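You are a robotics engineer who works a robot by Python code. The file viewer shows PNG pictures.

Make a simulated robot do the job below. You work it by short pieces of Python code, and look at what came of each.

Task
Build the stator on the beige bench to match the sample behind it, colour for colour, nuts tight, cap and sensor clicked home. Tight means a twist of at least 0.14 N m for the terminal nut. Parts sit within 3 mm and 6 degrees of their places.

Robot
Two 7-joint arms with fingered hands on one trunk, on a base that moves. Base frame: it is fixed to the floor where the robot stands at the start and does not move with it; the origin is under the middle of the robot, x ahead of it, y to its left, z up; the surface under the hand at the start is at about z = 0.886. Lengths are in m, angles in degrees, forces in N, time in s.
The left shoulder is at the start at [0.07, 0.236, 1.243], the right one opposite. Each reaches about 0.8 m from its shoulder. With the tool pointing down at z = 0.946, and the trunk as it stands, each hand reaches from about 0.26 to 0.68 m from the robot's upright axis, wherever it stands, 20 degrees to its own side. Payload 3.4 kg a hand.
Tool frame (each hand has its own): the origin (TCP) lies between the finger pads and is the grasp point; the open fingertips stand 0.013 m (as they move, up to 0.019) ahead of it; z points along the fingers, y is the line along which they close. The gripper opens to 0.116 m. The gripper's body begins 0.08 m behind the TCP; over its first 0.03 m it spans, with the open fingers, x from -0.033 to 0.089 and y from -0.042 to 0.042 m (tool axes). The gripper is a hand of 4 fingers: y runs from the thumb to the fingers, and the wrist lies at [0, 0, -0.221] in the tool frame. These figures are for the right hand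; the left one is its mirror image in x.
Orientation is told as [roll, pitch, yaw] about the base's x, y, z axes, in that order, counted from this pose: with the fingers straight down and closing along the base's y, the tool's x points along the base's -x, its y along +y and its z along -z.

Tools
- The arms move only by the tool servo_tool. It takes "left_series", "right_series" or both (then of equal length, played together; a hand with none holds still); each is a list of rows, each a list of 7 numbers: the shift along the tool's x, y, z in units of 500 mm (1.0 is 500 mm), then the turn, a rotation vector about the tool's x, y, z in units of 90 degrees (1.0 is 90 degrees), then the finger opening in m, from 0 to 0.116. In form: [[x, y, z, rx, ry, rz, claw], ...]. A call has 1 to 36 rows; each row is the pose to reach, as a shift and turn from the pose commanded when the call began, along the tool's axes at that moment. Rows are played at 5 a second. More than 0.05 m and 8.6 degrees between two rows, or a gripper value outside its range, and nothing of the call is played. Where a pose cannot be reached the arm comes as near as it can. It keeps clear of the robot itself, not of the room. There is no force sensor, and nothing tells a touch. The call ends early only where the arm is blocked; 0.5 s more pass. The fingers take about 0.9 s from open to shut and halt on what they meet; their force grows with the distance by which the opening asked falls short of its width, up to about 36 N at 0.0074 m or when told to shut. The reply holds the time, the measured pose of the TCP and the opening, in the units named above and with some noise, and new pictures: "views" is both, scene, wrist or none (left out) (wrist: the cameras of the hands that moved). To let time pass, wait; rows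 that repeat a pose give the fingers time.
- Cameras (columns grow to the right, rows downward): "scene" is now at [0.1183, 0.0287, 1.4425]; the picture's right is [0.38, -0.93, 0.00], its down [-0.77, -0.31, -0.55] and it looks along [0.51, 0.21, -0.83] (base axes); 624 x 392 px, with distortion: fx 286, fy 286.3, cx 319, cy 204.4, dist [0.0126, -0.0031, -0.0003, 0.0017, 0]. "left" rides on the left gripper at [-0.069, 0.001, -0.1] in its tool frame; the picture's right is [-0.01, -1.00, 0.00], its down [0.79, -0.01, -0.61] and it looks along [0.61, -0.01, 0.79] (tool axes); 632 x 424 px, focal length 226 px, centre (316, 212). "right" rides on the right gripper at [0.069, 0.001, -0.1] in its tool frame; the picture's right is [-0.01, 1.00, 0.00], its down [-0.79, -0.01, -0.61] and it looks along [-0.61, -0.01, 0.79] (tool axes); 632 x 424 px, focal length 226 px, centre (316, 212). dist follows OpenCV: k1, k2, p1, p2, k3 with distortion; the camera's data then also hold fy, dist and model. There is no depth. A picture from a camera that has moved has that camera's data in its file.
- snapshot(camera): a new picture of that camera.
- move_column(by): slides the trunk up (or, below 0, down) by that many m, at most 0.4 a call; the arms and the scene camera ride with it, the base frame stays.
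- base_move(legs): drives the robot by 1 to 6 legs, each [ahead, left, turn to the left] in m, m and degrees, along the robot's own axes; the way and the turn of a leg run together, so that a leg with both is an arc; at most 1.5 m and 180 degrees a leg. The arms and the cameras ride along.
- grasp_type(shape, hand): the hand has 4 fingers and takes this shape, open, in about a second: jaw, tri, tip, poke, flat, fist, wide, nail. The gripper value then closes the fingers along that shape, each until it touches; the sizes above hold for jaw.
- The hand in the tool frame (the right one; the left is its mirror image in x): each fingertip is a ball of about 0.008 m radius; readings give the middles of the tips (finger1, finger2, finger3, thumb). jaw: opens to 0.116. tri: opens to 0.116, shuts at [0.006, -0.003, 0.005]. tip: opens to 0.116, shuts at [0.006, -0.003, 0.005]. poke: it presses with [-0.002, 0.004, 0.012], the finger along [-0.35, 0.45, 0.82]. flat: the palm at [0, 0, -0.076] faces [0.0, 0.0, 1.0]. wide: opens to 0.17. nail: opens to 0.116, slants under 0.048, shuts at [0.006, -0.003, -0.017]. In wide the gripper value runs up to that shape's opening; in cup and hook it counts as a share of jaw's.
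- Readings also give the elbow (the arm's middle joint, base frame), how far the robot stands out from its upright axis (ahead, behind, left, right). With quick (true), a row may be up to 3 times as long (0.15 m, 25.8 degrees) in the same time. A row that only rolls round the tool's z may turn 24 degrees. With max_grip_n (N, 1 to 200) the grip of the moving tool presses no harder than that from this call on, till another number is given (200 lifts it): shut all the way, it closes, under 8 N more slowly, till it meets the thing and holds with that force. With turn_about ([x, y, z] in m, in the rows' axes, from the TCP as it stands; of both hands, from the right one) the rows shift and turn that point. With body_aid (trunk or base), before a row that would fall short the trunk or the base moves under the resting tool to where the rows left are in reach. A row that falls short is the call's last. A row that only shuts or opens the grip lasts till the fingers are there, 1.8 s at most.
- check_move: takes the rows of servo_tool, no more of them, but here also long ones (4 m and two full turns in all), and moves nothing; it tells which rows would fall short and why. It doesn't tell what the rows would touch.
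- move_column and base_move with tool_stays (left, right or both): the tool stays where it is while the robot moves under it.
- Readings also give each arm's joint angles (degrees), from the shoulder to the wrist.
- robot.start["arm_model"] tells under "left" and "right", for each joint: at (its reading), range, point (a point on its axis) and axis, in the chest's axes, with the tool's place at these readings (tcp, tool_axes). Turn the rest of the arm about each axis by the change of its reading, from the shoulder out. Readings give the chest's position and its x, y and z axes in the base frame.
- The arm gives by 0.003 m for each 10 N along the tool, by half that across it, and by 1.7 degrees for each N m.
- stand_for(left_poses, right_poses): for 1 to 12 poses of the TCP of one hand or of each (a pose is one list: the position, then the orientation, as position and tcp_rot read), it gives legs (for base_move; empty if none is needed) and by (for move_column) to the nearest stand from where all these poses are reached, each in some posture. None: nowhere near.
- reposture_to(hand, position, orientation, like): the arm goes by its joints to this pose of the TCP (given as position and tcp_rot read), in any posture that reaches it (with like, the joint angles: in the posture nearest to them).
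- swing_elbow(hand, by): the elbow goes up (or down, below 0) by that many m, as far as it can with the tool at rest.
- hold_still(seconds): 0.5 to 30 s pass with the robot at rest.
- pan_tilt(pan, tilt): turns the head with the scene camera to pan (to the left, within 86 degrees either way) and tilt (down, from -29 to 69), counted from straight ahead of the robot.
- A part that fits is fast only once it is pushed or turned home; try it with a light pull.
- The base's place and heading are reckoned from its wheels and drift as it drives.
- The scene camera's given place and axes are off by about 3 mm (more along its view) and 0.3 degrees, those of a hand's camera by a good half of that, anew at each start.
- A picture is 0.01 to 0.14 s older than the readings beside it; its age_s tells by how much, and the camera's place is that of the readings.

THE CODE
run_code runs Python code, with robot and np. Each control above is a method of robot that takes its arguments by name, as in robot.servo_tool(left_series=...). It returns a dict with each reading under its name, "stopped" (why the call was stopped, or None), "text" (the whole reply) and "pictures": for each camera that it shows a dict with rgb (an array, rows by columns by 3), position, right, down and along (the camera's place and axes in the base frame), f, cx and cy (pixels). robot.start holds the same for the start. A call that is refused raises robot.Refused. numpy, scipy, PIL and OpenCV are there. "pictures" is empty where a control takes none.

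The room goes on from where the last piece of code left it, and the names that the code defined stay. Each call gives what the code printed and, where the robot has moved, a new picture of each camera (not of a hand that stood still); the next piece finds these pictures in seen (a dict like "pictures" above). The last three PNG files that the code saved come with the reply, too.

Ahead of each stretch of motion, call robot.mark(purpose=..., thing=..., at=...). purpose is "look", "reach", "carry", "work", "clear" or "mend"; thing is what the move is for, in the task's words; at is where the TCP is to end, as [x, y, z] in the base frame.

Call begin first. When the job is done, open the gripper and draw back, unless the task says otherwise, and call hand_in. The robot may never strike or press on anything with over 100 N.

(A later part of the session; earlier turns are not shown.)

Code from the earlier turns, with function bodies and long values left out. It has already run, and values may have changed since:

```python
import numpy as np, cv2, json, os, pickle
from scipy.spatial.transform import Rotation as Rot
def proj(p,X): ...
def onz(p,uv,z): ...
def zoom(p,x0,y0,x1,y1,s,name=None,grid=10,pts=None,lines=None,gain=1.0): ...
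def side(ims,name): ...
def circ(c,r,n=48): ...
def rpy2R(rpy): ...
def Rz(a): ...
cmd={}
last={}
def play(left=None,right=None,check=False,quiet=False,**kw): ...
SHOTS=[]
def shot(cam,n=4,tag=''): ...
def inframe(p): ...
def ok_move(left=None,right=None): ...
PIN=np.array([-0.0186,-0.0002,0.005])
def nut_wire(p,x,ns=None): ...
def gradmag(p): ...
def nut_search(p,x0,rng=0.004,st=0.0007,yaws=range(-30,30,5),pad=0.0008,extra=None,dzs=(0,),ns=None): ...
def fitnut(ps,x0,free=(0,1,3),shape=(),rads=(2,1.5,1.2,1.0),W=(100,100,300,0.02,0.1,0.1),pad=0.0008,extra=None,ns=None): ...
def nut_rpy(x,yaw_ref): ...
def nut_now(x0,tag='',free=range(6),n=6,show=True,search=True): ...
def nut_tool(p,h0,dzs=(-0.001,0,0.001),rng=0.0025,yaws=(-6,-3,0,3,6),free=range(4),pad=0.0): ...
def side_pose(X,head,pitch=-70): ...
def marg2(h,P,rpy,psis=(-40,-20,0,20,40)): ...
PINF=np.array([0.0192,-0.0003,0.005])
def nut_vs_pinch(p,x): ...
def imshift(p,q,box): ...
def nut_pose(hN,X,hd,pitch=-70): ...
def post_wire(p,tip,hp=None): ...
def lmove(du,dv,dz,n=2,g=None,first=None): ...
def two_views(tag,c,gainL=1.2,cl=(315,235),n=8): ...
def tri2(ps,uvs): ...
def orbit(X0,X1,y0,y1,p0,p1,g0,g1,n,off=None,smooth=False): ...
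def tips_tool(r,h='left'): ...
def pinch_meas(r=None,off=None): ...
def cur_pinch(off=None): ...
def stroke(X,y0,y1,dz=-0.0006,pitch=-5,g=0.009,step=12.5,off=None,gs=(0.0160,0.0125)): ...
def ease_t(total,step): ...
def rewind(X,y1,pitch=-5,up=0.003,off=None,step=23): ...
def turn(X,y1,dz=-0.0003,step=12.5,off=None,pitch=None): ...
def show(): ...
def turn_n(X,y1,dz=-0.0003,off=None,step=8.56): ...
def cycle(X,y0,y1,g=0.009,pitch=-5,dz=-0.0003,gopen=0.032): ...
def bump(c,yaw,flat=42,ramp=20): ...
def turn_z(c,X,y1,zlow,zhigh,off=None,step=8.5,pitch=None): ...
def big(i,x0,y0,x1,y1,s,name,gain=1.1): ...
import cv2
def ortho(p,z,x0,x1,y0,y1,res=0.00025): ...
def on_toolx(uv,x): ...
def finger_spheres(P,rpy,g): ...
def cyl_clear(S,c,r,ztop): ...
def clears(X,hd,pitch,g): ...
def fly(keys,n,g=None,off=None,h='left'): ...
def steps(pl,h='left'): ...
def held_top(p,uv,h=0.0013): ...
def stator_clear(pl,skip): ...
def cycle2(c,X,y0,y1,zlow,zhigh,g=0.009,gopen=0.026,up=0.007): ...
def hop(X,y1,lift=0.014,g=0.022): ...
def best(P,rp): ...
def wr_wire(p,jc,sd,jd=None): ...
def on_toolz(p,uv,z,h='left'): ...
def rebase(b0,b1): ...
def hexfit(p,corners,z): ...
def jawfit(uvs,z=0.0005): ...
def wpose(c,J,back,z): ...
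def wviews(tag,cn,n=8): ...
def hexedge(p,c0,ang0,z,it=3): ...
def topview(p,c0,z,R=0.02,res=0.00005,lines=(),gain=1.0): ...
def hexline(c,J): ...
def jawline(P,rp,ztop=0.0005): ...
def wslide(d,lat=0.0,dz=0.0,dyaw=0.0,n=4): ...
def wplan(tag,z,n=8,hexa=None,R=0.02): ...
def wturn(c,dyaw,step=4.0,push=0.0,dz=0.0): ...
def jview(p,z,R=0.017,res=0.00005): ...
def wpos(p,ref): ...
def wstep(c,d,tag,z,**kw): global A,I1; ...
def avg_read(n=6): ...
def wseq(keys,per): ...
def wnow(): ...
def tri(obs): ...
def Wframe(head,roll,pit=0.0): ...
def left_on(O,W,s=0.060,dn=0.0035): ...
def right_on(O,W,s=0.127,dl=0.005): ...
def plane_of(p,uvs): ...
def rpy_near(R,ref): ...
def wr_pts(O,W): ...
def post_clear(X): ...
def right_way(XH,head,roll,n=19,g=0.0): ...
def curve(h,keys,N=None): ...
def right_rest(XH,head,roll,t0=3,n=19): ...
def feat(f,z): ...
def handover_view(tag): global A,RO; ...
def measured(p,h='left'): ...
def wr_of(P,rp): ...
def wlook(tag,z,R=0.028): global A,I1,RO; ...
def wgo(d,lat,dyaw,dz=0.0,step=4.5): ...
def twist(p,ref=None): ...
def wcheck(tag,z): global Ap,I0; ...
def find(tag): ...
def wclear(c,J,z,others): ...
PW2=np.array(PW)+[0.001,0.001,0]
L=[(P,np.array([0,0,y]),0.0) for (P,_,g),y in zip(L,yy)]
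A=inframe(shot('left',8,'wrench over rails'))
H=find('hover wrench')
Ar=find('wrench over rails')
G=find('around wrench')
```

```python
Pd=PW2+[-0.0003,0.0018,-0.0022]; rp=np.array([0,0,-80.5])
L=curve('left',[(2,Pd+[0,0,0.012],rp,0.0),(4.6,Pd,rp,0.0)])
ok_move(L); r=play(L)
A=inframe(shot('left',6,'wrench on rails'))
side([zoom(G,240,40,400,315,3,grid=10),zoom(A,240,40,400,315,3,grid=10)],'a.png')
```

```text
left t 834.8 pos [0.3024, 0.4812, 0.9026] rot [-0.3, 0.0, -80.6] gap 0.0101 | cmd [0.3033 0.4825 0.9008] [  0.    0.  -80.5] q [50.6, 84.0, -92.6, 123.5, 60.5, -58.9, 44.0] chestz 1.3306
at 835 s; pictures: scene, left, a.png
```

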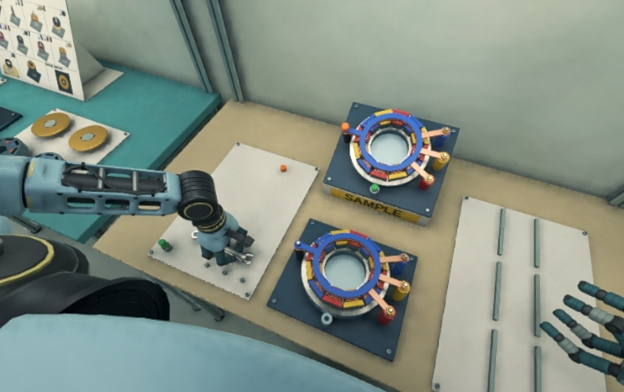

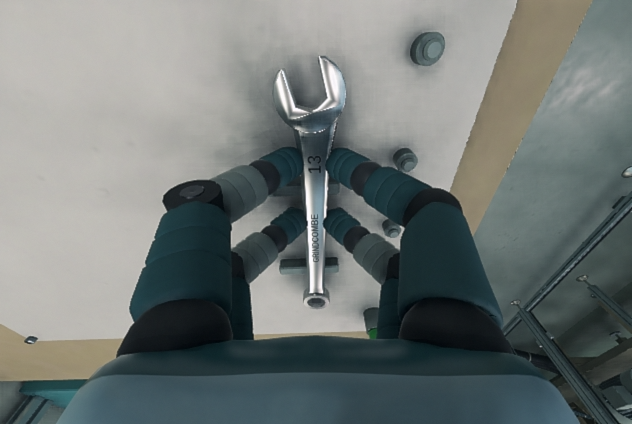

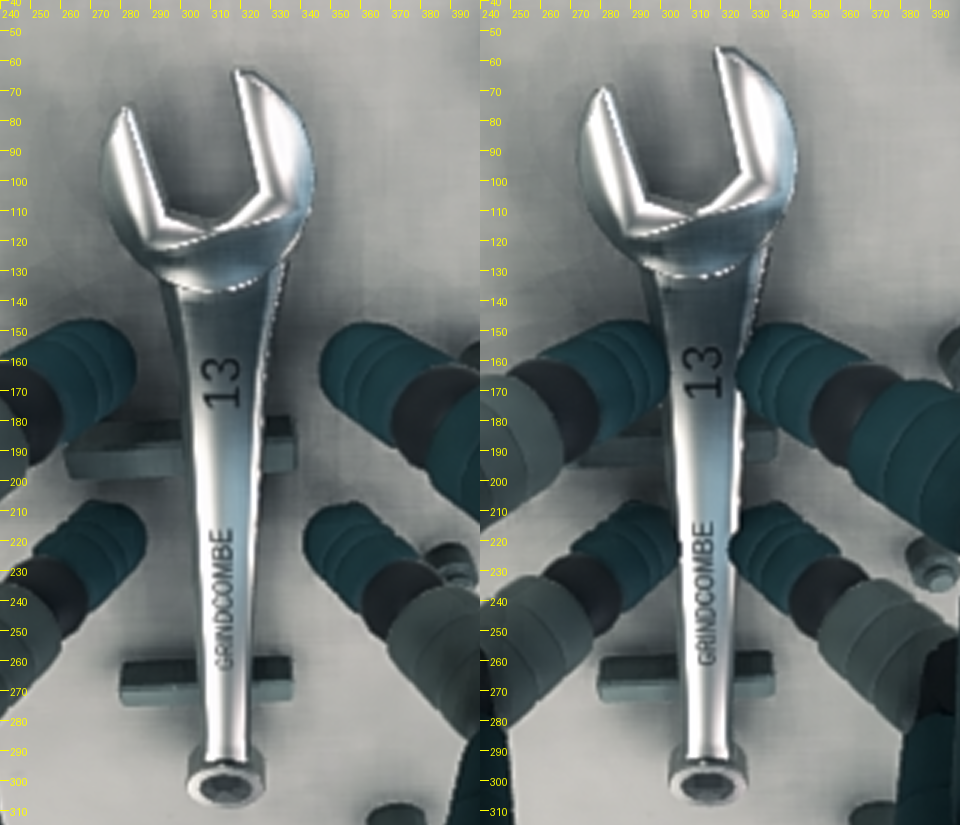

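```python
S=shot('scene',10,'scene: before cap')
capg=np.array([0.577,0.538,0.895])
def vis(X,mind=0.0,maxd=0.5):
    out=[]
    for i,p in enumerate(SHOTS):
        try:
            d=np.array(X)-np.array(p['position']); 
            if d@np.array(p['along'])<0.03: continue
            uv=proj(p,X)[0]; h,w=p['rgb'].shape[:2]
            if 8<uv[0]<w-8 and 8<uv[1]<h-8 and mind<np.linalg.norm(d)<maxd: out.append((round(float(d@np.array(p['along'])),3),i,p.get('tag'),uv.round().tolist(),round(float(np.degrees(np.arcsin(-d[2]/np.linalg.norm(d)))))))
        except Exception as e: pass
    return sorted(out)
def orange(p,uv,r=14):
    a=p['rgb'][max(0,int(uv[1])-r):int(uv[1])+r,max(0,int(uv[0])-r):int(uv[0])+r].astype(float); return int(((a[...,0]>1.5*a[...,1])&(a[...,1]>1.3*a[...,2])&(a[...,0]>110)).sum())
V=[v+(orange(SHOTS[v[1]],v[3]),) for v in vis(capg)]; V=[v for v in V if v[-1]>25]
for v in V[:14]: print(v)
ims=[zoom(SHOTS[v[1]],int(v[3][0])-22,int(v[3][1])-22,int(v[3][0])+22,int(v[3][1])+22,8,grid=10) for v in V[:4]]
side(ims,'a.png'); side([zoom(S,263,148,303,188,10,grid=5),zoom(S,325,110,365,150,10,grid=5),zoom(S,355,168,395,208,10,grid=5)],'b.png')
```

```text
(0.12, 107, 'down b2', [112.0, 109.0], 34, 678)
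(0.126, 188, 'side low n1 b', [22.0, 239.0], 34, 309)
(0.126, 189, 'side light n1', [22.0, 239.0], 34, 344)
(0.128, 184, 'side pressed n1', [19.0, 235.0], 33, 287)
(0.128, 185, 'side shut n1', [19.0, 235.0], 33, 295)
(0.128, 190, 'side light n1 b', [27.0, 240.0], 34, 246)
(0.129, 183, 'side low n1', [22.0, 237.0], 34, 304)
(0.13, 108, 'lifted b2', [130.0, 66.0], 43, 506)
(0.131, 191, 'side light lifted n1', [35.0, 245.0], 36, 325)
(0.134, 186, 'side lifted n1', [33.0, 239.0], 35, 285)
(0.134, 187, 'side open n1', [33.0, 239.0], 35, 271)
(0.14, 106, 'hover b2', [139.0, 51.0], 46, 604)
(0.145, 182, 'side hover n1', [54.0, 250.0], 38, 358)
(0.156, 56, 'down r3', [492.0, 112.0], 39, 320)
at 835 s; pictures: a.png, b.png
```

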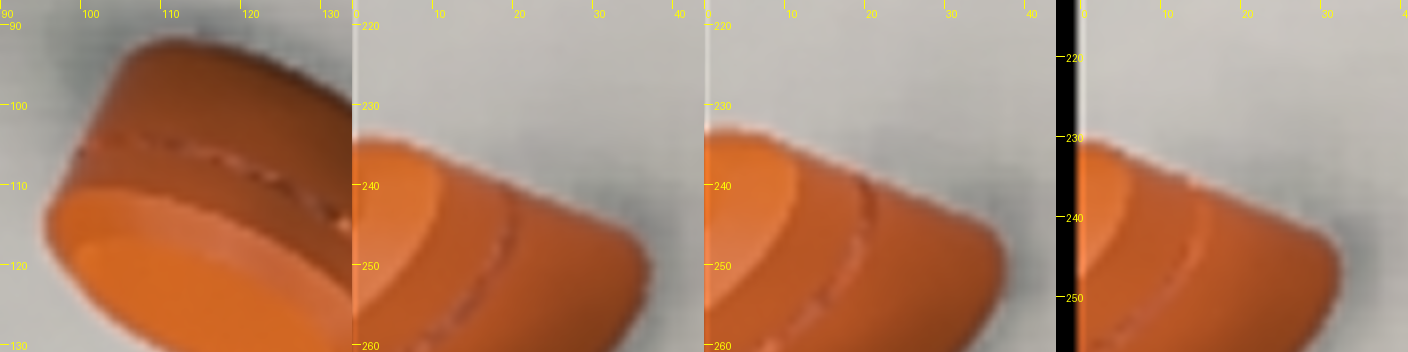

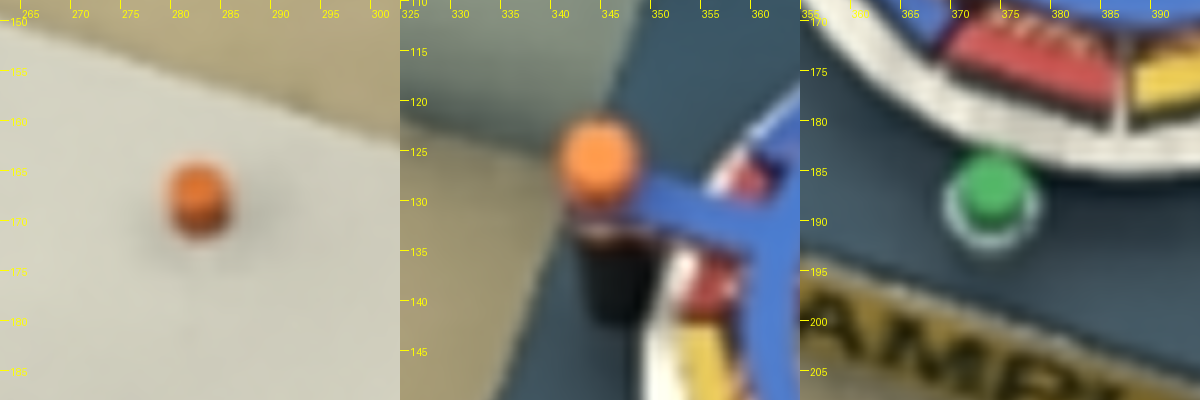

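```python
from scipy.optimize import least_squares
from scipy.spatial import ConvexHull
import scipy.ndimage as ndi
def colmap(p,col):
    a=p['rgb'].astype(float)+3
    if col=='o': return (a[...,0]-a[...,2])/(a[...,0]+a[...,2])
    if col=='g': return (a[...,1]-0.5*(a[...,0]+a[...,2]))/(a[...,1]+0.5*(a[...,0]+a[...,2]))
def outline(p,col,uv,thr,r=60):
    F=colmap(p,col); h,w=F.shape; x0,y0=max(0,int(uv[0])-r),max(0,int(uv[1])-r); F=F[y0:int(uv[1])+r,x0:int(uv[0])+r]
    k=4; Fz=cv2.resize(F,None,fx=k,fy=k,interpolation=cv2.INTER_CUBIC); lab,n=ndi.label(Fz>thr)
    cs=ndi.center_of_mass(Fz>thr,lab,range(1,n+1)); sz=ndi.sum(Fz>thr,lab,range(1,n+1))
    j=int(np.argmax([s_/(1+np.hypot(c[1]/k+x0-uv[0],c[0]/k+y0-uv[1])/10)**2 for c,s_ in zip(cs,sz)]))+1
    m=ndi.binary_fill_holes(lab==j).astype(np.uint8); c=max(cv2.findContours(m,cv2.RETR_EXTERNAL,cv2.CHAIN_APPROX_NONE)[0],key=len)[:,0,:].astype(float)
    c=(c+0.5)/k-0.5+[x0,y0]; c=c[(c[:,0]>1.5)&(c[:,1]>1.5)&(c[:,0]<w-2.5)&(c[:,1]<h-2.5)]; return c[::3]
def cylpts(b,ax,r,h,ch=0.0012,n=60):
    ax=np.array(ax,float)/np.linalg.norm(ax); e1=np.cross(ax,[1,0.01,0]); e1/=np.linalg.norm(e1); e2=np.cross(ax,e1); t=np.linspace(0,2*np.pi,n,endpoint=False); C=np.outer(np.cos(t),e1)+np.outer(np.sin(t),e2)
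    return np.vstack([b+r*C,b+ax*(h-ch)+r*C,b+ax*h+(r-ch)*C])
def hull_res(p,X,c):
    H=ConvexHull(proj(p,X)); return (c@H.equations[:,:2].T+H.equations[:,2]).max(1)
obs=[(SHOTS[i],outline(SHOTS[i],'o',proj(SHOTS[i],capg)[0],0.27)) for i in (107,108,106,56,182)]
def res(x): return np.concatenate([hull_res(p,cylpts(np.r_[x[0]+x[5+2*i],x[1]+x[6+2*i],x[2]],[0,0,1],x[3],x[4]),c) for i,(p,c) in enumerate(obs)]+[x[5:]*2000,[(x[2]-0.885)*3000]])
f=least_squares(res,np.r_[0.577,0.538,0.885,0.009,0.017,np.zeros(10)],x_scale=0.001,loss='soft_l1',f_scale=0.5); print(f.x.round(4),np.sqrt(np.mean(f.fun**2)))
CAP=f.x[:5].copy()
ims=[]
for i,(p,c) in enumerate(obs[:4]):
    m=c.mean(0); X=proj(p,cylpts(np.r_[CAP[0]+f.x[5+2*i],CAP[1]+f.x[6+2*i],CAP[2]],[0,0,1],CAP[3],CAP[4],n=24)); ims.append(zoom(p,int(m[0])-32,max(0,int(m[1])-32),int(m[0])+32,max(0,int(m[1])-32)+64,6,grid=10,pts=X))
side(ims,'a.png')
print(np.ravel(onz(S,(282,167.3),0.902)))
```

```text
[ 0.5811  0.5459  0.8849  0.0088  0.0149 -0.0011 -0.001   0.0015  0.0014 -0.0026 -0.0017 -0.      0.002   0.0041 -0.    ] 0.49769607990007425
[0.5786 0.5441 0.902 ]
at 835 s; pictures: a.png
```

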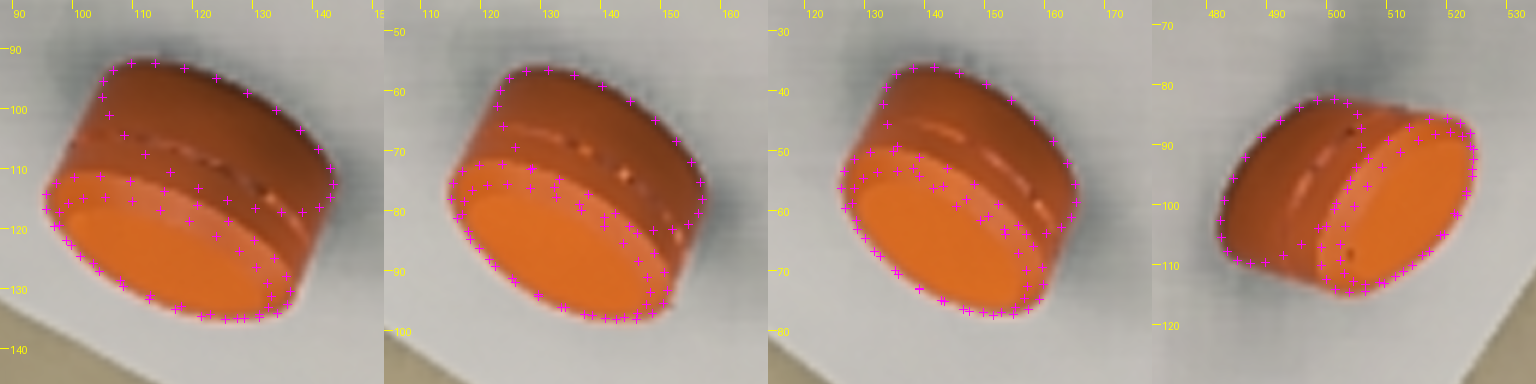

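```python
print(PIN,PINF)
CAPX=np.array([0.581,0.5463,0.8955]); rpc=np.array([0,0,-77.0]); Pc=CAPX-rpy2R(rpc)@np.array(PIN)
c0=cmd['left']; P0=c0['P'].copy(); r0=c0['rpy'].copy()
L1=[(P0+[0,0,-0.0005],r0,0.016),(P0+[0,0,-0.0005],r0,0.024),(P0+[0,0,0.002],r0,0.028),(P0+[0,0,0.014],r0,0.030),(P0+[0.004,0,0.03],r0,0.030)]
ok_move(L1); robot.mark(purpose='clear',thing='wrench',at=L1[-1][0].tolist())
keep=dict(cmd['left']); cmd['left']=dict(P=L1[-1][0],rpy=r0,g=0.030)
L2=curve('left',[(1.5,P0+[0.04,0.008,0.043],r0+[0,0,0.5],0.030),(6.5,Pc+[-0.055,-0.016,0.04],rpc,0.030),(9.6,Pc+[0,0,0.026],rpc,0.030)])
cmd['left']=keep; print(steps(L1+L2)); ok_move(L1+L2)
r=play(L1); A=inframe(shot('left',4,'wrench put back')); zoom(A,240,40,400,315,3,grid=10).save('b.png')
robot.mark(purpose='reach',thing='cap',at=Pc.tolist()); r=play(L2)
A=inframe(shot('left',8,'hover cap')); zoom(A,250,90,380,250,6,grid=10).save('a.png')
```

```text
[-0.0186 -0.0002  0.005 ] [ 0.0192 -0.0003  0.005 ]
(np.float64(0.0427), np.float64(0.81))
left t 837.0 pos [0.3067, 0.4816, 0.9316] rot [-0.2, 0.0, -80.6] gap 0.0297 | cmd [0.3073 0.4825 0.9308] [  0.    0.  -80.5] q [52.7, 86.9, -89.8, 127.1, 64.1, -62.7, 42.6] chestz 1.3305  
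left t 839.8 pos [0.5764, 0.564, 0.9301] rot [-0.1, 0.2, -77.1] gap 0.0297 | cmd [0.577  0.5645 0.9265] [  0.   0. -77.] q [68.6, 35.3, -84.1, 44.7, 82.0, -73.1, 9.3] chestz 1.3284
at 840 s; pictures: scene, left, b.png, a.png
```

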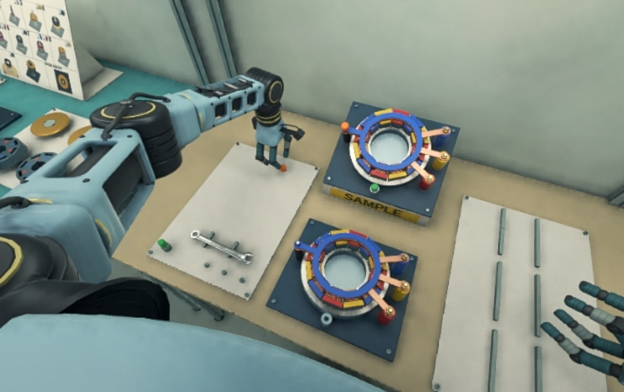

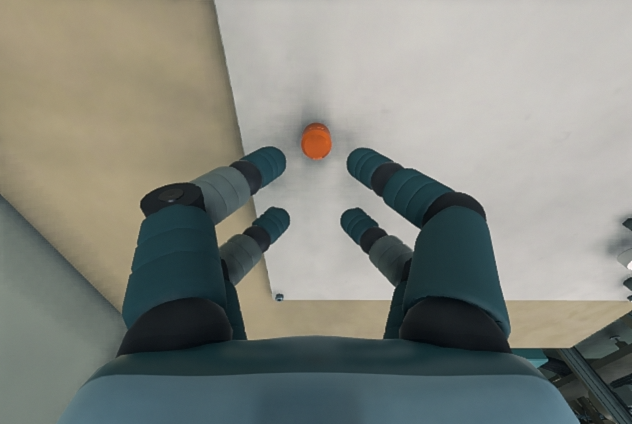

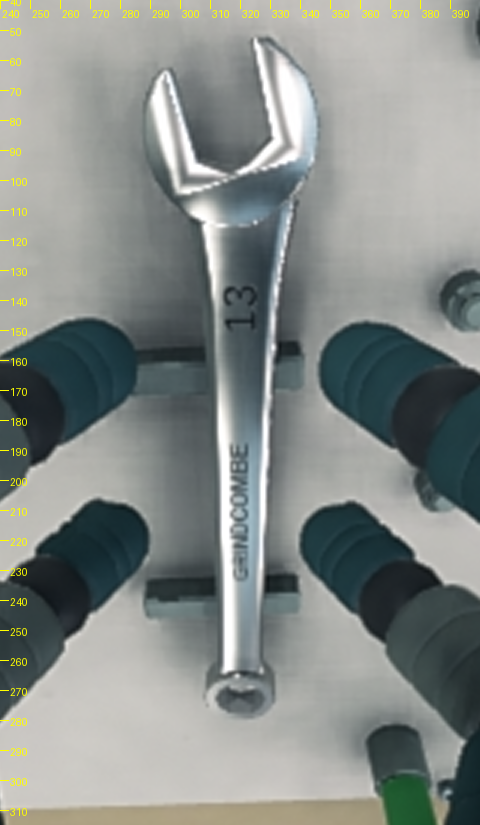

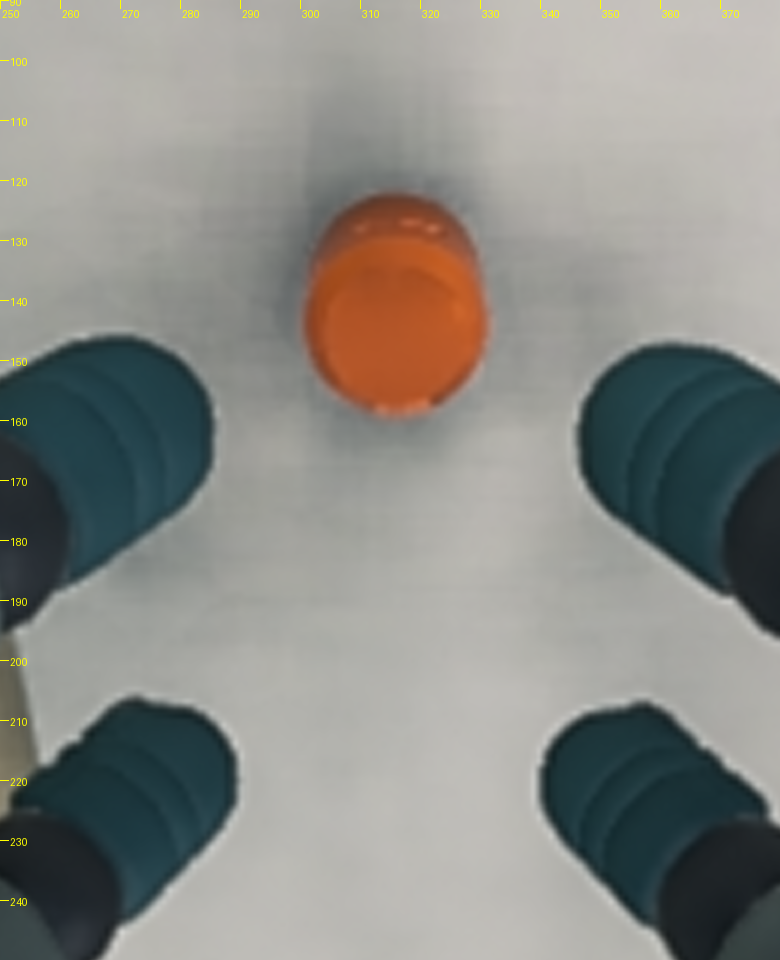

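```python
def fitcyl(p,col,x0,r,h,thr=0.27,free=(0,1),mask=None,ch=0.0012,ax=(0,0,1),wz=0):
    c=outline(p,col,proj(p,np.array(x0)+[0,0,h/2])[0],thr)
    if mask is not None: c=c[mask(c)]
    full=np.r_[x0,r,h]; free=list(free)
    def res(y):
        x=full.copy(); x[free]=y; return np.r_[hull_res(p,cylpts(x[:3],ax,x[3],x[4],ch=ch),c),wz*(x[2]-full[2])]
    f=least_squares(res,full[free],x_scale=0.001,loss='soft_l1',f_scale=0.4); x=full.copy(); x[free]=f.x; return x,float(np.sqrt(np.mean(f.fun**2))),c
def totool(X,h='left'): return rpy2R(np.array(last[h+'_tcp_rot'])).T@(np.array(X)-np.array(last[h+'_position']))
Am=measured(A)
for fr_ in ((0,1),(0,1,3,4),(0,1,2)):
    x,e,c=fitcyl(Am,'o',[0.581,0.546,0.885],0.0088,0.0149,free=fr_); print(x.round(4),round(e,2),'tool',(totool(x[:3])*1000).round(1))
print(np.array(last['left_fingertips'])*1000)
print([on_toolz(None,uv,0.005).round(4) for uv in ((285.7,161.5),(346.3,162.5))])
```

```text
[0.5798 0.5473 0.885  0.0088 0.0149] 0.25 tool [-17.2  -0.4  45. ]
[0.5797 0.5474 0.885  0.0089 0.0143] 0.24 tool [-17.1  -0.4  45. ]
[0.5798 0.5471 0.8855 0.0088 0.0149] 0.24 tool [-17.4  -0.4  44.5]
[[-19.1  22.5   5.4]
 [ 19.9  23.4   5.4]
 [ 18.9 -23.1   3.9]
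 [-18.5 -22.4   5. ]]
[array([-0.0187,  0.0148,  0.005 ]), array([-0.0184, -0.0157,  0.005 ])]
at 840 s; pictures: none, as the robot has not moved
```

```python
CAPX=np.array([0.5798,0.5473,0.8955]); Pc=CAPX-rpy2R(rpc)@np.array(PIN); Pc[2]=0.8996; Pc[:2]+=[0.0003,0.0002]
L=curve('left',[(2,Pc+[0,0,0.012],rpc,0.029),(4.5,Pc,rpc,0.026)]); ok_move(L); r=play(L)
A=inframe(shot('left',8,'around cap')); Am=measured(A); zoom(A,260,120,370,250,7,grid=10).save('a.png')
x,e,c=fitcyl(Am,'o',[0.5798,0.5473,0.885],0.0088,0.0147,free=(0,1)); print(x.round(4),round(e,2),'tool',(totool(x[:3])*1000).round(1)); print(np.array(last['left_fingertips'])*1000)
```

```text
left t 841.3 pos [0.5764, 0.5664, 0.9015] rot [-0.1, 0.3, -77.1] gap 0.0264 | cmd [0.5761 0.5657 0.8996] [  0.   0. -77.] q [66.0, 31.2, -83.4, 37.0, 82.0, -70.1, 5.6] chestz 1.3284  
[0.5801 0.5479 0.885  0.0088 0.0147] 0.42 tool [-18.9  -0.5  16.4]
[[-19.   21.5   5. ]
 [ 19.2  21.    4. ]
 [ 19.7 -21.1   4.7]
 [-19.4 -20.2   5.2]]
at 841 s; pictures: scene, left, a.png
```

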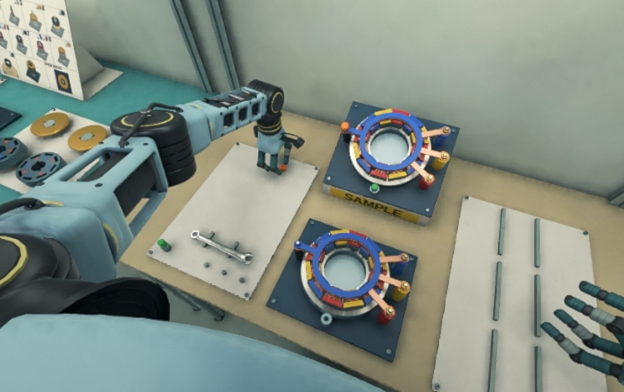

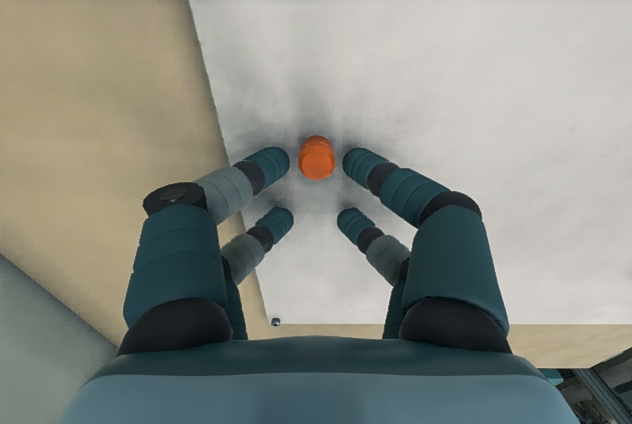

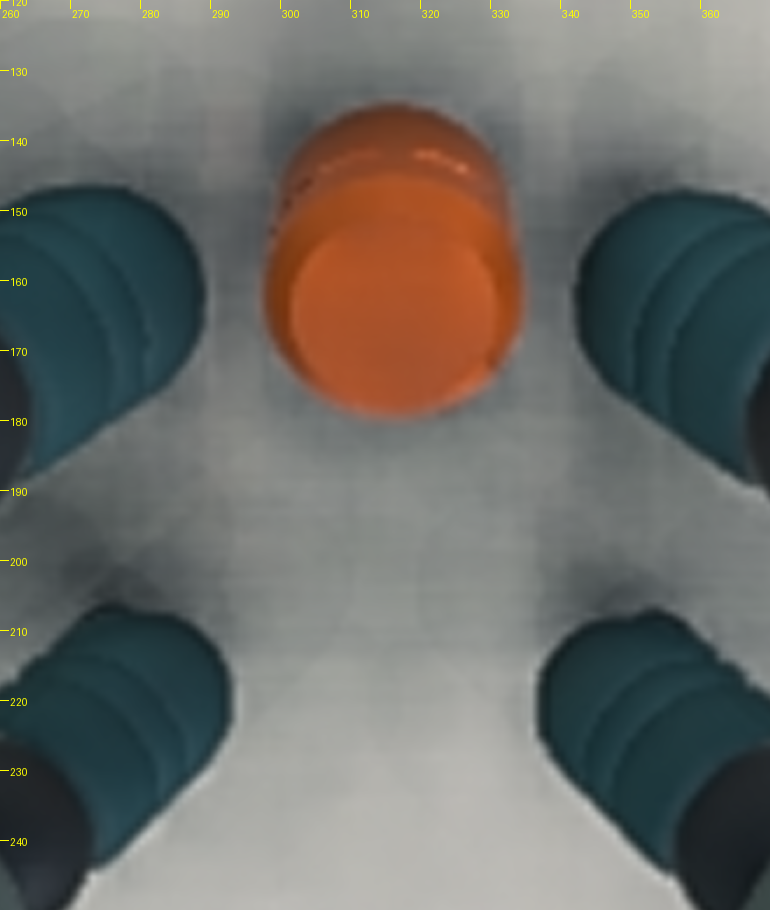

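```python
P1=Pc+[0,0,-0.001]
r=play([(P1,rpc,0.022),(P1,rpc,0.013)],max_grip_n=5); print(np.array(last['left_fingertips'])*1000)
A0=inframe(shot('left',8,'cap pinched'))
L=[(P1+[0,0,0.004],rpc,0.013),(P1+[0,0,0.012],rpc,0.013),(P1+[-0.001,-0.001,0.022],rpc,0.013)]
robot.mark(purpose='carry',thing='cap',at=[0.387,0.358,0.99]); r=play(L); print(np.array(last['left_fingertips'])*1000)
A=inframe(shot('left',8,'cap lifted')); side([zoom(A0,270,120,360,240,7,grid=10),zoom(A,270,120,360,240,7,grid=10)],'a.png')
```

```text
left t 843.5 pos [0.5772, 0.5646, 0.9008] rot [-0.1, 0.3, -77.1] gap 0.0145 | cmd [0.5761 0.5657 0.8986] [  0.   0. -77.] q [65.9, 30.9, -83.3, 36.5, 82.0, -69.9, 5.5] chestz 1.3284  
[[-18.5  13.6   3.9]
 [ 19.2   7.8   2.2]
 [ 19.5  -7.6   2. ]
 [-19.4 -15.6   3.8]]
left t 844.8 pos [0.575, 0.5656, 0.9204] rot [-0.1, 0.3, -77.1] gap 0.0145 | cmd [0.5751 0.5647 0.9206] [  0.   0. -77.] q [68.5, 35.0, -86.5, 44.0, 83.7, -71.2, 9.1] chestz 1.3315  
[[-18.5  13.6   3.9]
 [ 19.2   7.8   2.2]
 [ 19.5  -7.6   2. ]
 [-19.6 -16.4   4.2]]
at 845 s; pictures: scene, left, a.png
```

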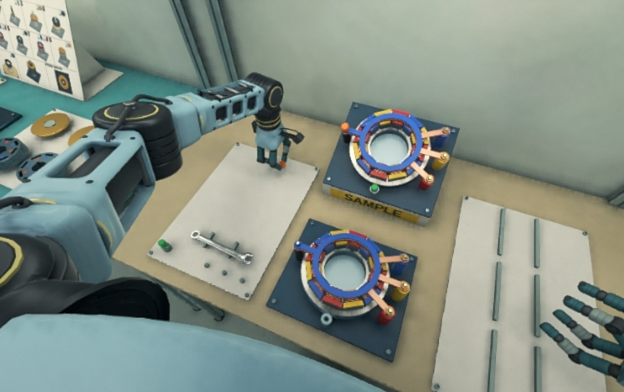

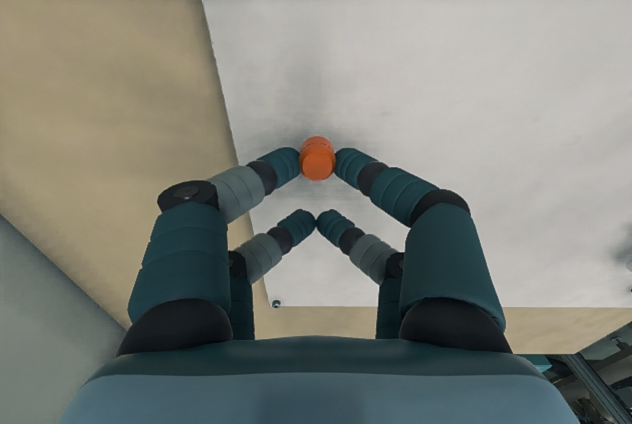

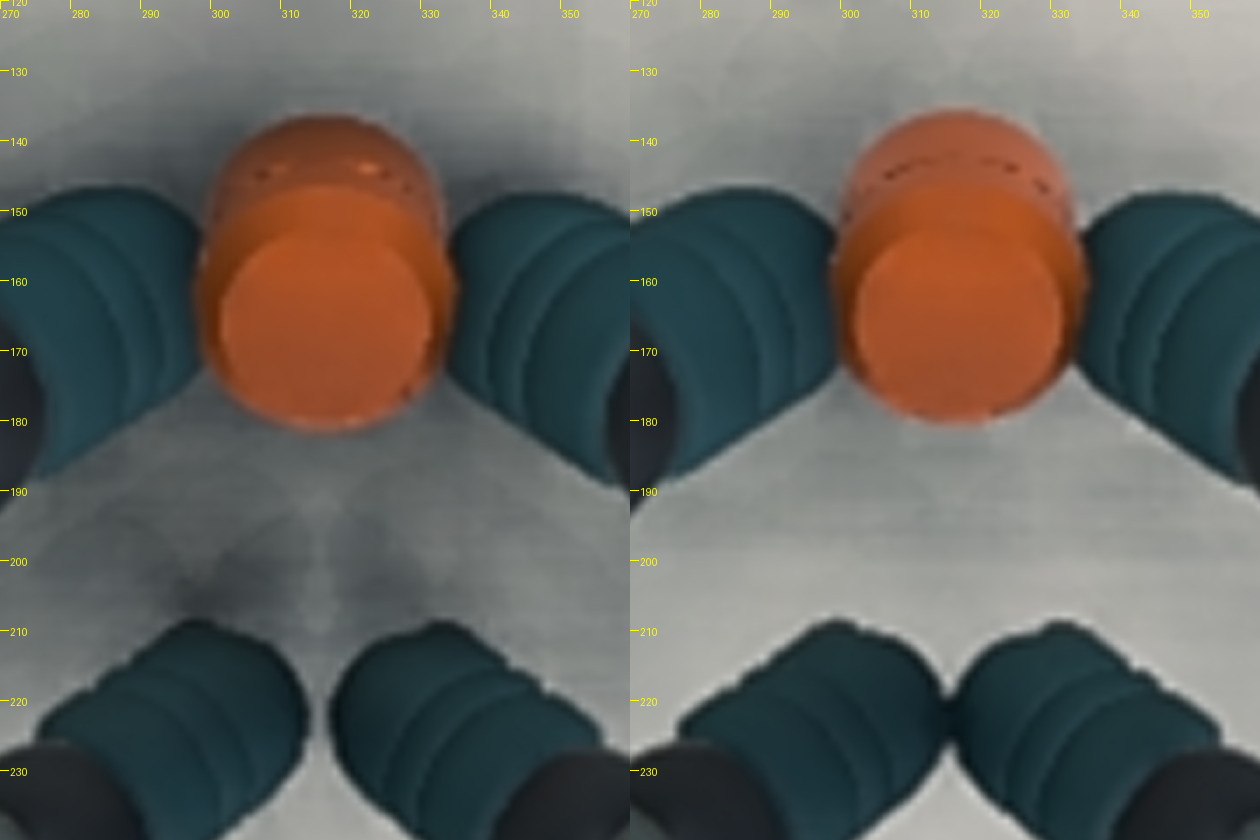

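```python
def toolpic(p,h='left'):
    """the same picture with the camera expressed in a frame: x,y as the tool's x,-y... upright (z up = -tool z)"""
    cc=cmd[h]; R=rpy2R(cc['rpy']); M=np.diag([-1,1,-1.0]); q=dict(p)
    q['position']=M@(R.T@(np.array(p['position'])-cc['P']))
    for k in ('right','down','along'): q[k]=M@(R.T@np.array(p[k]))
    return q
TP=toolpic(A)
def intool_pic(p):
    q=dict(TP); q['rgb']=p['rgb']; return q
for nm,p in (('around',find('around cap')),('pinched',A0),('lifted',A)):
    q=intool_pic(p)
    for fr_ in ((0,1,2),):
        x,e,c=fitcyl(q,'o',[0.0187,-0.0005,-0.016],0.0088,0.0147,free=fr_,ch=0.0018,mask=lambda c:(c[:,1]<151)|(c[:,1]>173)|(nm=='around')); print(nm,(x*1000).round(1),round(e,2))
pin=np.array([0.3915,0.340,0.965])
V=vis(pin,maxd=0.25); print([(v[1],v[2],v[0],v[3],v[4]) for v in V if v[1]>150][:16])
```

```text
around [ 20.1  -0.5 -13.3   8.8  14.7] 0.27
pinched [ 20.   -0.6 -11.7   8.8  14.7] 0.24
lifted [ 19.8  -0.7 -13.1   8.8  14.7] 0.4
[(182, 'side hover n1', 0.171, [387.0, 22.0], 17), (155, 'after column', 0.173, [376.0, 265.0], 74), (151, 'obs yellow low', 0.175, [375.0, 267.0], 75), (152, 'obs yellow placed', 0.175, [376.0, 267.0], 75), (161, 'obs hover ring b', 0.175, [375.0, 265.0], 74), (163, 'obs aligned b', 0.175, [375.0, 265.0], 74), (165, 'obs engaged b', 0.175, [375.0, 265.0], 74), (167, 'obs blue placed', 0.175, [375.0, 265.0], 74), (154, 'obs yellow placed', 0.176, [375.0, 267.0], 75), (255, 'hover n2', 0.176, [245.0, 35.0], 19), (153, 'yellow placed', 0.188, [242.0, 314.0], 27), (166, 'engaged b', 0.197, [246.0, 304.0], 28), (264, 'n2 up', 0.201, [240.0, 146.0], 39), (156, 'after column', 0.206, [249.0, 291.0], 32), (192, 'nut up', 0.207, [379.0, 126.0], 35), (164, 'aligned b', 0.208, [252.0, 289.0], 31)]
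at 845 s; pictures: none, as the robot has not moved
```

```python
CAPT=np.array([-0.0186,-0.0007,0.0162])   # cap bottom centre in the tool frame
PINX=np.array([0.3915,0.340,0.9695])
Ph=PINX+[0,0,0.008]+0.017*Rz(103)[:,0]-rpy2R(rpc)@CAPT
c0=cmd['left']
L=curve('left',[(2,c0['P']+[-0.025,-0.022,0.03],rpc,0.013),(6,[0.455,0.445,1.0],rpc,0.013),(9,Ph+[0.008,0.012,0.005],rpc,0.013),(10.6,Ph,rpc,0.013)]); print(steps(L)); ok_move(L); r=play(L)
A=inframe(shot('left',10,'cap near pin')); Am=measured(A); zoom(A,270,70,360,200,8,grid=10).save('a.png')
x,e,c=fitcyl(intool_pic(A),'o',[0.0187,-0.0005,-0.016],0.0088,0.0147,free=(0,1,2),ch=0.0018,mask=lambda c:(c[:,1]<151)|(c[:,1]>173)); print((x*1000).round(1),round(e,2)); print(np.array(last['left_fingertips'])*1000)
side([zoom(SHOTS[i],u-22,v-22,u+22,v+26,9,grid=10,gain=1.5) for i,u,v in ((182,387,24),(255,245,35),(167,375,265))],'b.png')
```

```text
(np.float64(0.0403), np.float64(0.0))
left t 847.4 pos [0.3845, 0.3774, 0.9942] rot [0.0, 0.3, -77.1] gap 0.0144 | cmd [0.3842 0.3748 0.9937] [  0.   0. -77.] q [68.1, 64.2, -90.0, 127.9, 70.1, -80.8, 64.9] chestz 1.33  
[ 20.2  -0.5 -12.9   8.8  14.7] 0.23
[[-18.5  13.6   3.9]
 [ 19.2   7.8   2.2]
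 [ 19.5  -7.6   2. ]
 [-18.9 -15.    4.6]]
at 847 s; pictures: scene, left, a.png, b.png
```

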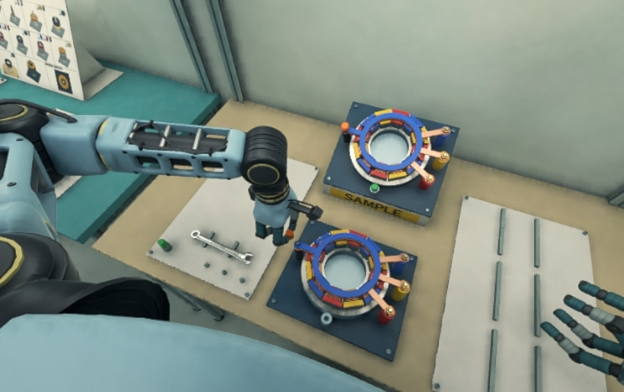

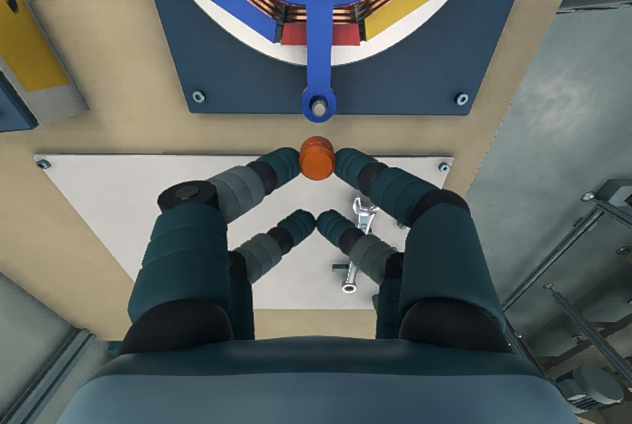

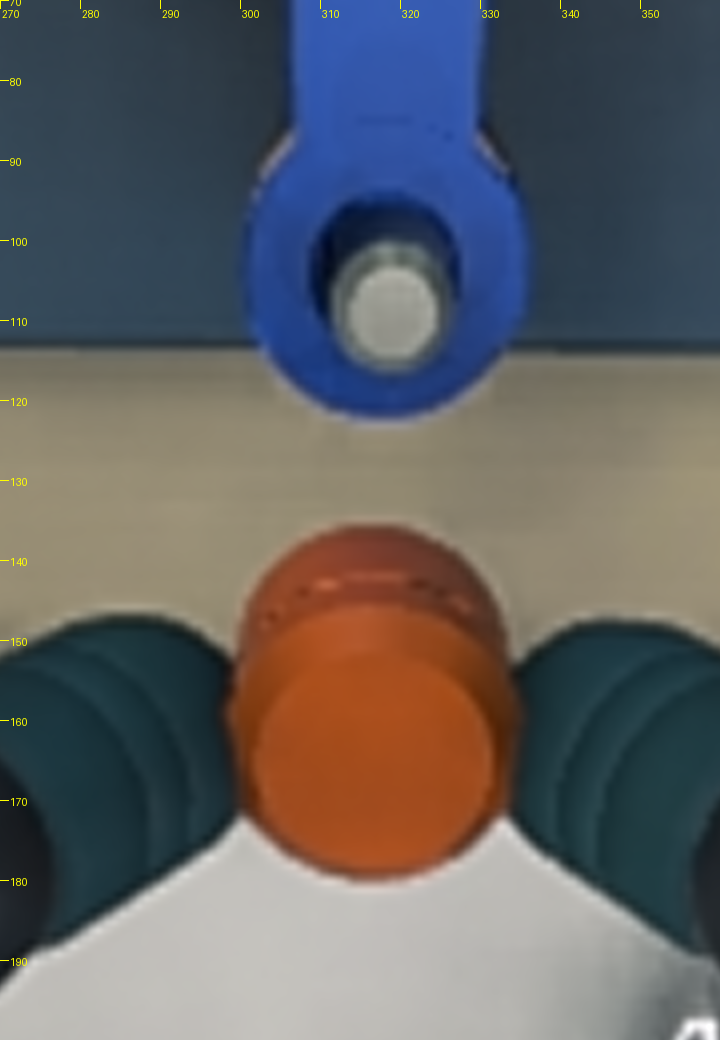

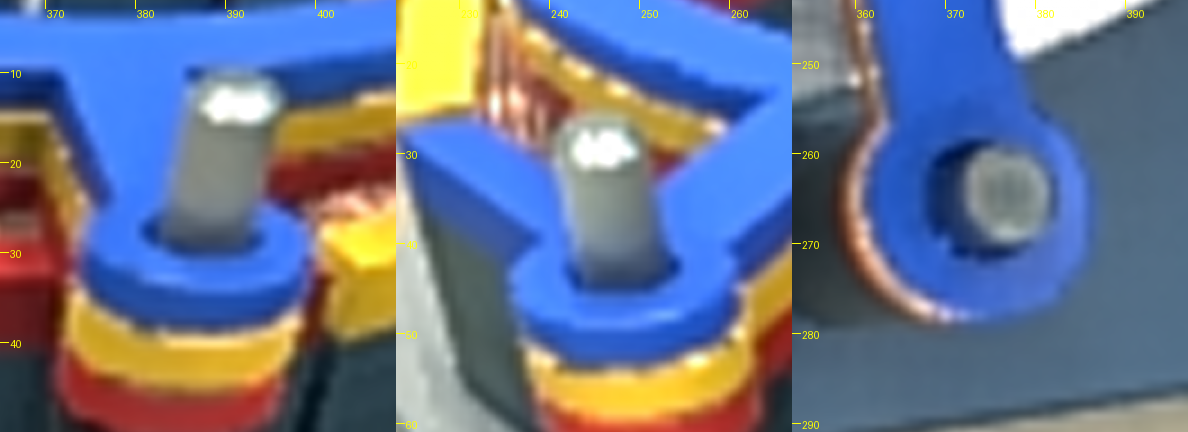

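```python
print(tri([(Am,(319.1,109.0)),(SHOTS[182],(391.3,13.2)),(SHOTS[255],(246.2,29.2))]))
print(tri([(SHOTS[167],(376.8,264.2)),(SHOTS[182],(391.3,13.2)),(SHOTS[255],(246.2,29.2))]))
print('eye',tri([(Am,(318.3,103.5)),(SHOTS[182],(387.5,28)),(SHOTS[255],(248,42.5))]))
for z in (0.9695,0.972): X=np.ravel(onz(Am,(319.1,109.0),z)); print(X.round(4),(totool(X)*1000).round(1))
x,e,c=fitcyl(intool_pic(A),'o',[0.0187,-0.0005,-0.016],0.0088,0.0147,free=(0,1),ch=0.0018,mask=lambda c:(c[:,1]<151)|(c[:,1]>173)); print((x*1000).round(1),round(e,2))
print('cap top centre',on_toolz(None,(316.6,165.3),0.0013).round(4),'bottom front edge',on_toolz(None,(316.5,135.5),0.016).round(4))
```

```text
(array([0.3903, 0.339 , 0.9694]), [[2.1, 0.2], [-1.3, 0.9], [-0.5, -0.8]])
(array([0.3902, 0.3392, 0.9693]), [[1.5, -0.4], [-1.2, 1.1], [-0.6, -0.6]])
eye (array([0.3909, 0.3388, 0.9604]), [[1.7, 0.8], [-1.5, 0.6], [0.2, -0.6]])
[0.3914 0.3391 0.9695] [-39.   -1.8  24.5]
[0.3916 0.3386 0.972 ] [-39.6  -1.8  22. ]
[ 18.9  -0.5 -16.    8.8  14.7] 0.63
cap top centre [-0.0186 -0.0007  0.0013] bottom front edge [-0.0282 -0.0006  0.016 ]
at 847 s; pictures: none, as the robot has not moved
```

```python
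PINX=np.array([0.3914,0.3391,0.9695]); CAPT=np.array([-0.0191,-0.0006,0.016])
def off_to(Xw,T):
    e=totool(Xw)-T; return e
def over(Xw,T,up,gain=1.0,n=2,g=None,rp=None):
    """shift the command so that tool point T comes 'up' above world point Xw, by the measured pose"""
    cc=cmd['left']; Xm=np.array(last['left_position'])+rpy2R(np.array(last['left_tcp_rot']))@T; d=(np.array(Xw)+[0,0,up]-Xm)*gain
    g=cc['g'] if g is None else g; s=np.ones(n); s[-1]=0.5; t=np.cumsum(s)/s.sum()
    return [(cc['P']+d*k,cc['rpy'].copy(),g) for k in t]
L=over(PINX+[0,0.0008,0],CAPT,0.003,n=4); ok_move(L); robot.mark(purpose='carry',thing='cap',at=L[-1][0].tolist()); r=play(L)
Apin=Am; A=inframe(shot('left',10,'cap over pin')); Am=measured(A); print('pin - cap in tool (mm)',(off_to(PINX,CAPT)*1000).round(1))
eye=np.ravel(onz(Apin,(318.3,103.5),0.96)); scr=[np.ravel(onz(Apin,uv,0.8944)) for uv in ((198.7,97),(462,99.3))]
side([zoom(A,270,90,360,200,7,grid=10,pts=proj(Am,np.array(circ(eye,0.0105,24)))),zoom(Apin,180,80,220,120,7,grid=10,pts=proj(Apin,scr[0])),zoom(A,180,100,220,140,7,grid=10,pts=proj(Am,scr[0]))],'a.png')
side([zoom(Apin,442,80,482,120,9,grid=10,pts=proj(Apin,scr[1])),zoom(A,440,100,480,140,9,grid=10,pts=proj(Am,scr[1]))],'b.png')
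```

```text
left t 848.6 pos [0.3862, 0.3546, 0.9893] rot [-0.1, 0.3, -77.1] gap 0.0144 | cmd [0.3874 0.356  0.9881] [  0.   0. -77.] q [67.4, 60.2, -90.2, 127.3, 68.7, -81.5, 68.4] chestz 1.33  
pin - cap in tool (mm) [2.7 2.2 3.7]
at 849 s; pictures: scene, left, a.png, b.png
```

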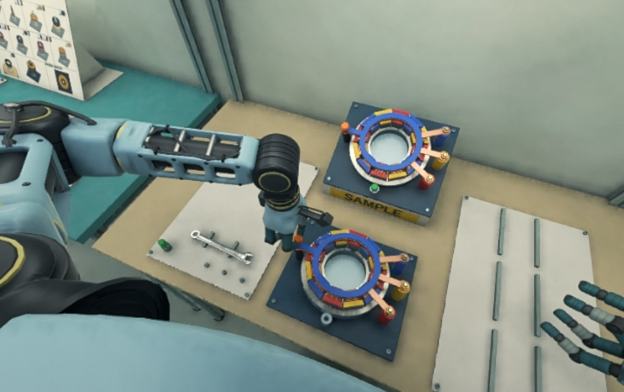

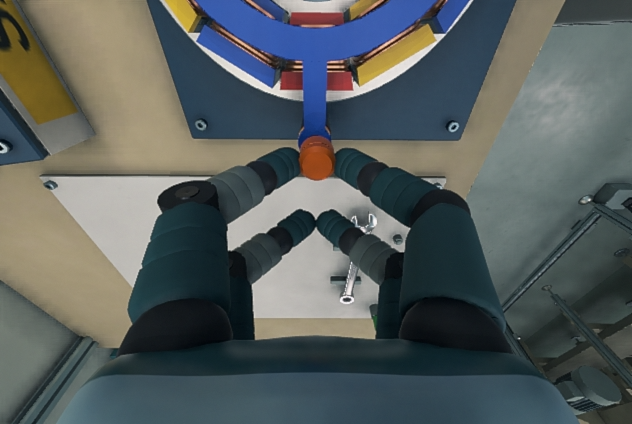

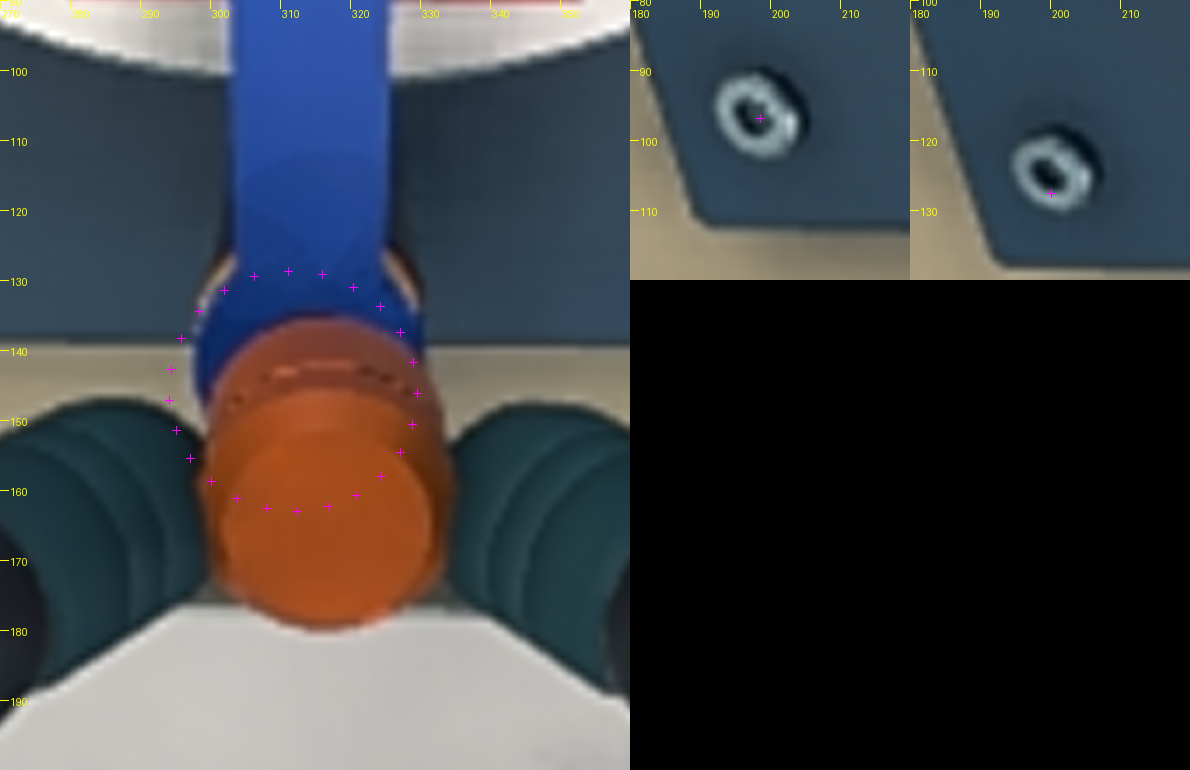

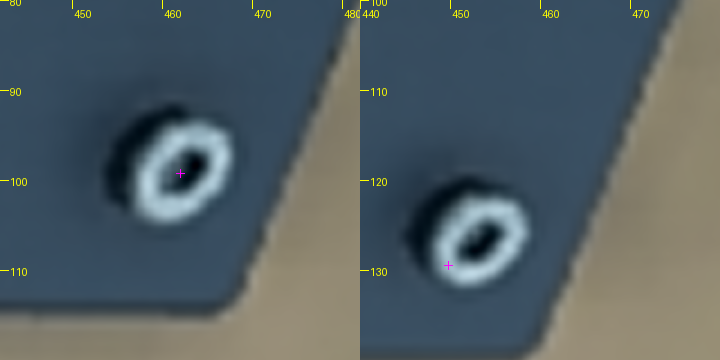

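```python
def pnp(p,X,uv,wr=60):
    """refine the camera of picture p (start: its own pose) to world points X seen at uv"""
    def mk(y):
        q=dict(p); D=Rot.from_rotvec(y[3:]).as_matrix(); q['position']=np.array(p['position'])+y[:3]
        for k in ('right','down','along'): q[k]=D@np.array(p[k])
        return q
    f=least_squares(lambda y:np.r_[(proj(mk(y),X)-uv).ravel(),y[3:]*wr*2],np.zeros(6),x_scale=[.001]*3+[.005]*3,loss='soft_l1',f_scale=0.4)
    return mk(f.x),f.x,f.fun[:-3].reshape(-1,2)
def cam2tool(q,X):
    """world point X in the left tool frame, through camera q"""
    c=np.array([q['right'],q['down'],q['along']])@(np.array(X)-np.array(q['position']))
    return np.diag([-1,1,-1.0])@(np.array(TP['position'])+np.array([TP['right'],TP['down'],TP['along']]).T@c)
def track(p0,p1,pts):
    """pts: (u,v,z) in p0; patches warped through their level plane and matched in p1"""
    X=[];UV=[]; g0=p0['rgb'].astype(np.float32); g1=p1['rgb'].astype(np.float32)
    for u,v,z in pts:
        Xw=np.ravel(onz(p0,(u,v),z)); res=0.0002; n=22 if z<0.93 else 16
        def patch(p,g,m):
            a,b=np.meshgrid(np.arange(-m,m+1)*res,np.arange(-m,m+1)*res,indexing='ij'); w=proj(p,Xw+np.stack([a.ravel(),b.ravel(),0*a.ravel()],1)).astype(np.float32)
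            return cv2.remap(g,w[:,0].reshape(a.shape),w[:,1].reshape(a.shape),cv2.INTER_CUBIC)
        M=cv2.matchTemplate(patch(p1,g1,n+22),patch(p0,g0,n),cv2.TM_CCOEFF_NORMED); i,j=np.unravel_index(M.argmax(),M.shape)
        if M.max()>0.8: X.append(Xw); UV.append(proj(p1,Xw+[(i-22)*res,(j-22)*res,0])[0])
    return np.array(X),np.array(UV)
FP=[(198.3,96.6,0.8944),(462.3,98.9,0.8944),(189.5,112,0.889),(467,114,0.889),(306.5,86.5,0.960),(329.7,86.7,0.960),(281,44,0.94),(360,45,0.94)]
def relook(tag,feats=None,ref=None,Xt=None,T=None):
    global A,Am,Aq
    A=inframe(shot('left',10,tag)) if tag else A; Am=measured(A); X,UV=track(ref or Apin,Am,feats or FP[:6]); Aq,y,e=pnp(Am,X,UV)
    print('n',len(X),'shift mm',(y[:3]*1000).round(1),'deg',np.degrees(y[3:]).round(2),'rms',np.sqrt((e**2).mean()).round(2))
    d=cam2tool(Aq,PINX if Xt is None else Xt)-(CAPT if T is None else T); print('target - part in tool (mm)',(d*1000).round(1)); return d
print((cam2tool(Apin,PINX)*1000).round(1))
d=relook(None)
zoom(A,270,90,360,200,7,grid=10,pts=proj(Aq,np.array(circ(eye,0.0103,24)))).save('a.png')
```

```text
[-39.   -1.8  24.5]
n 4 shift mm [ 1.   2.6 -0.7] deg [ 0.01 -0.   -0.03] rms 0.17
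target - part in tool (mm) [0.4 0.6 3.1]
at 849 s; pictures: a.png
```

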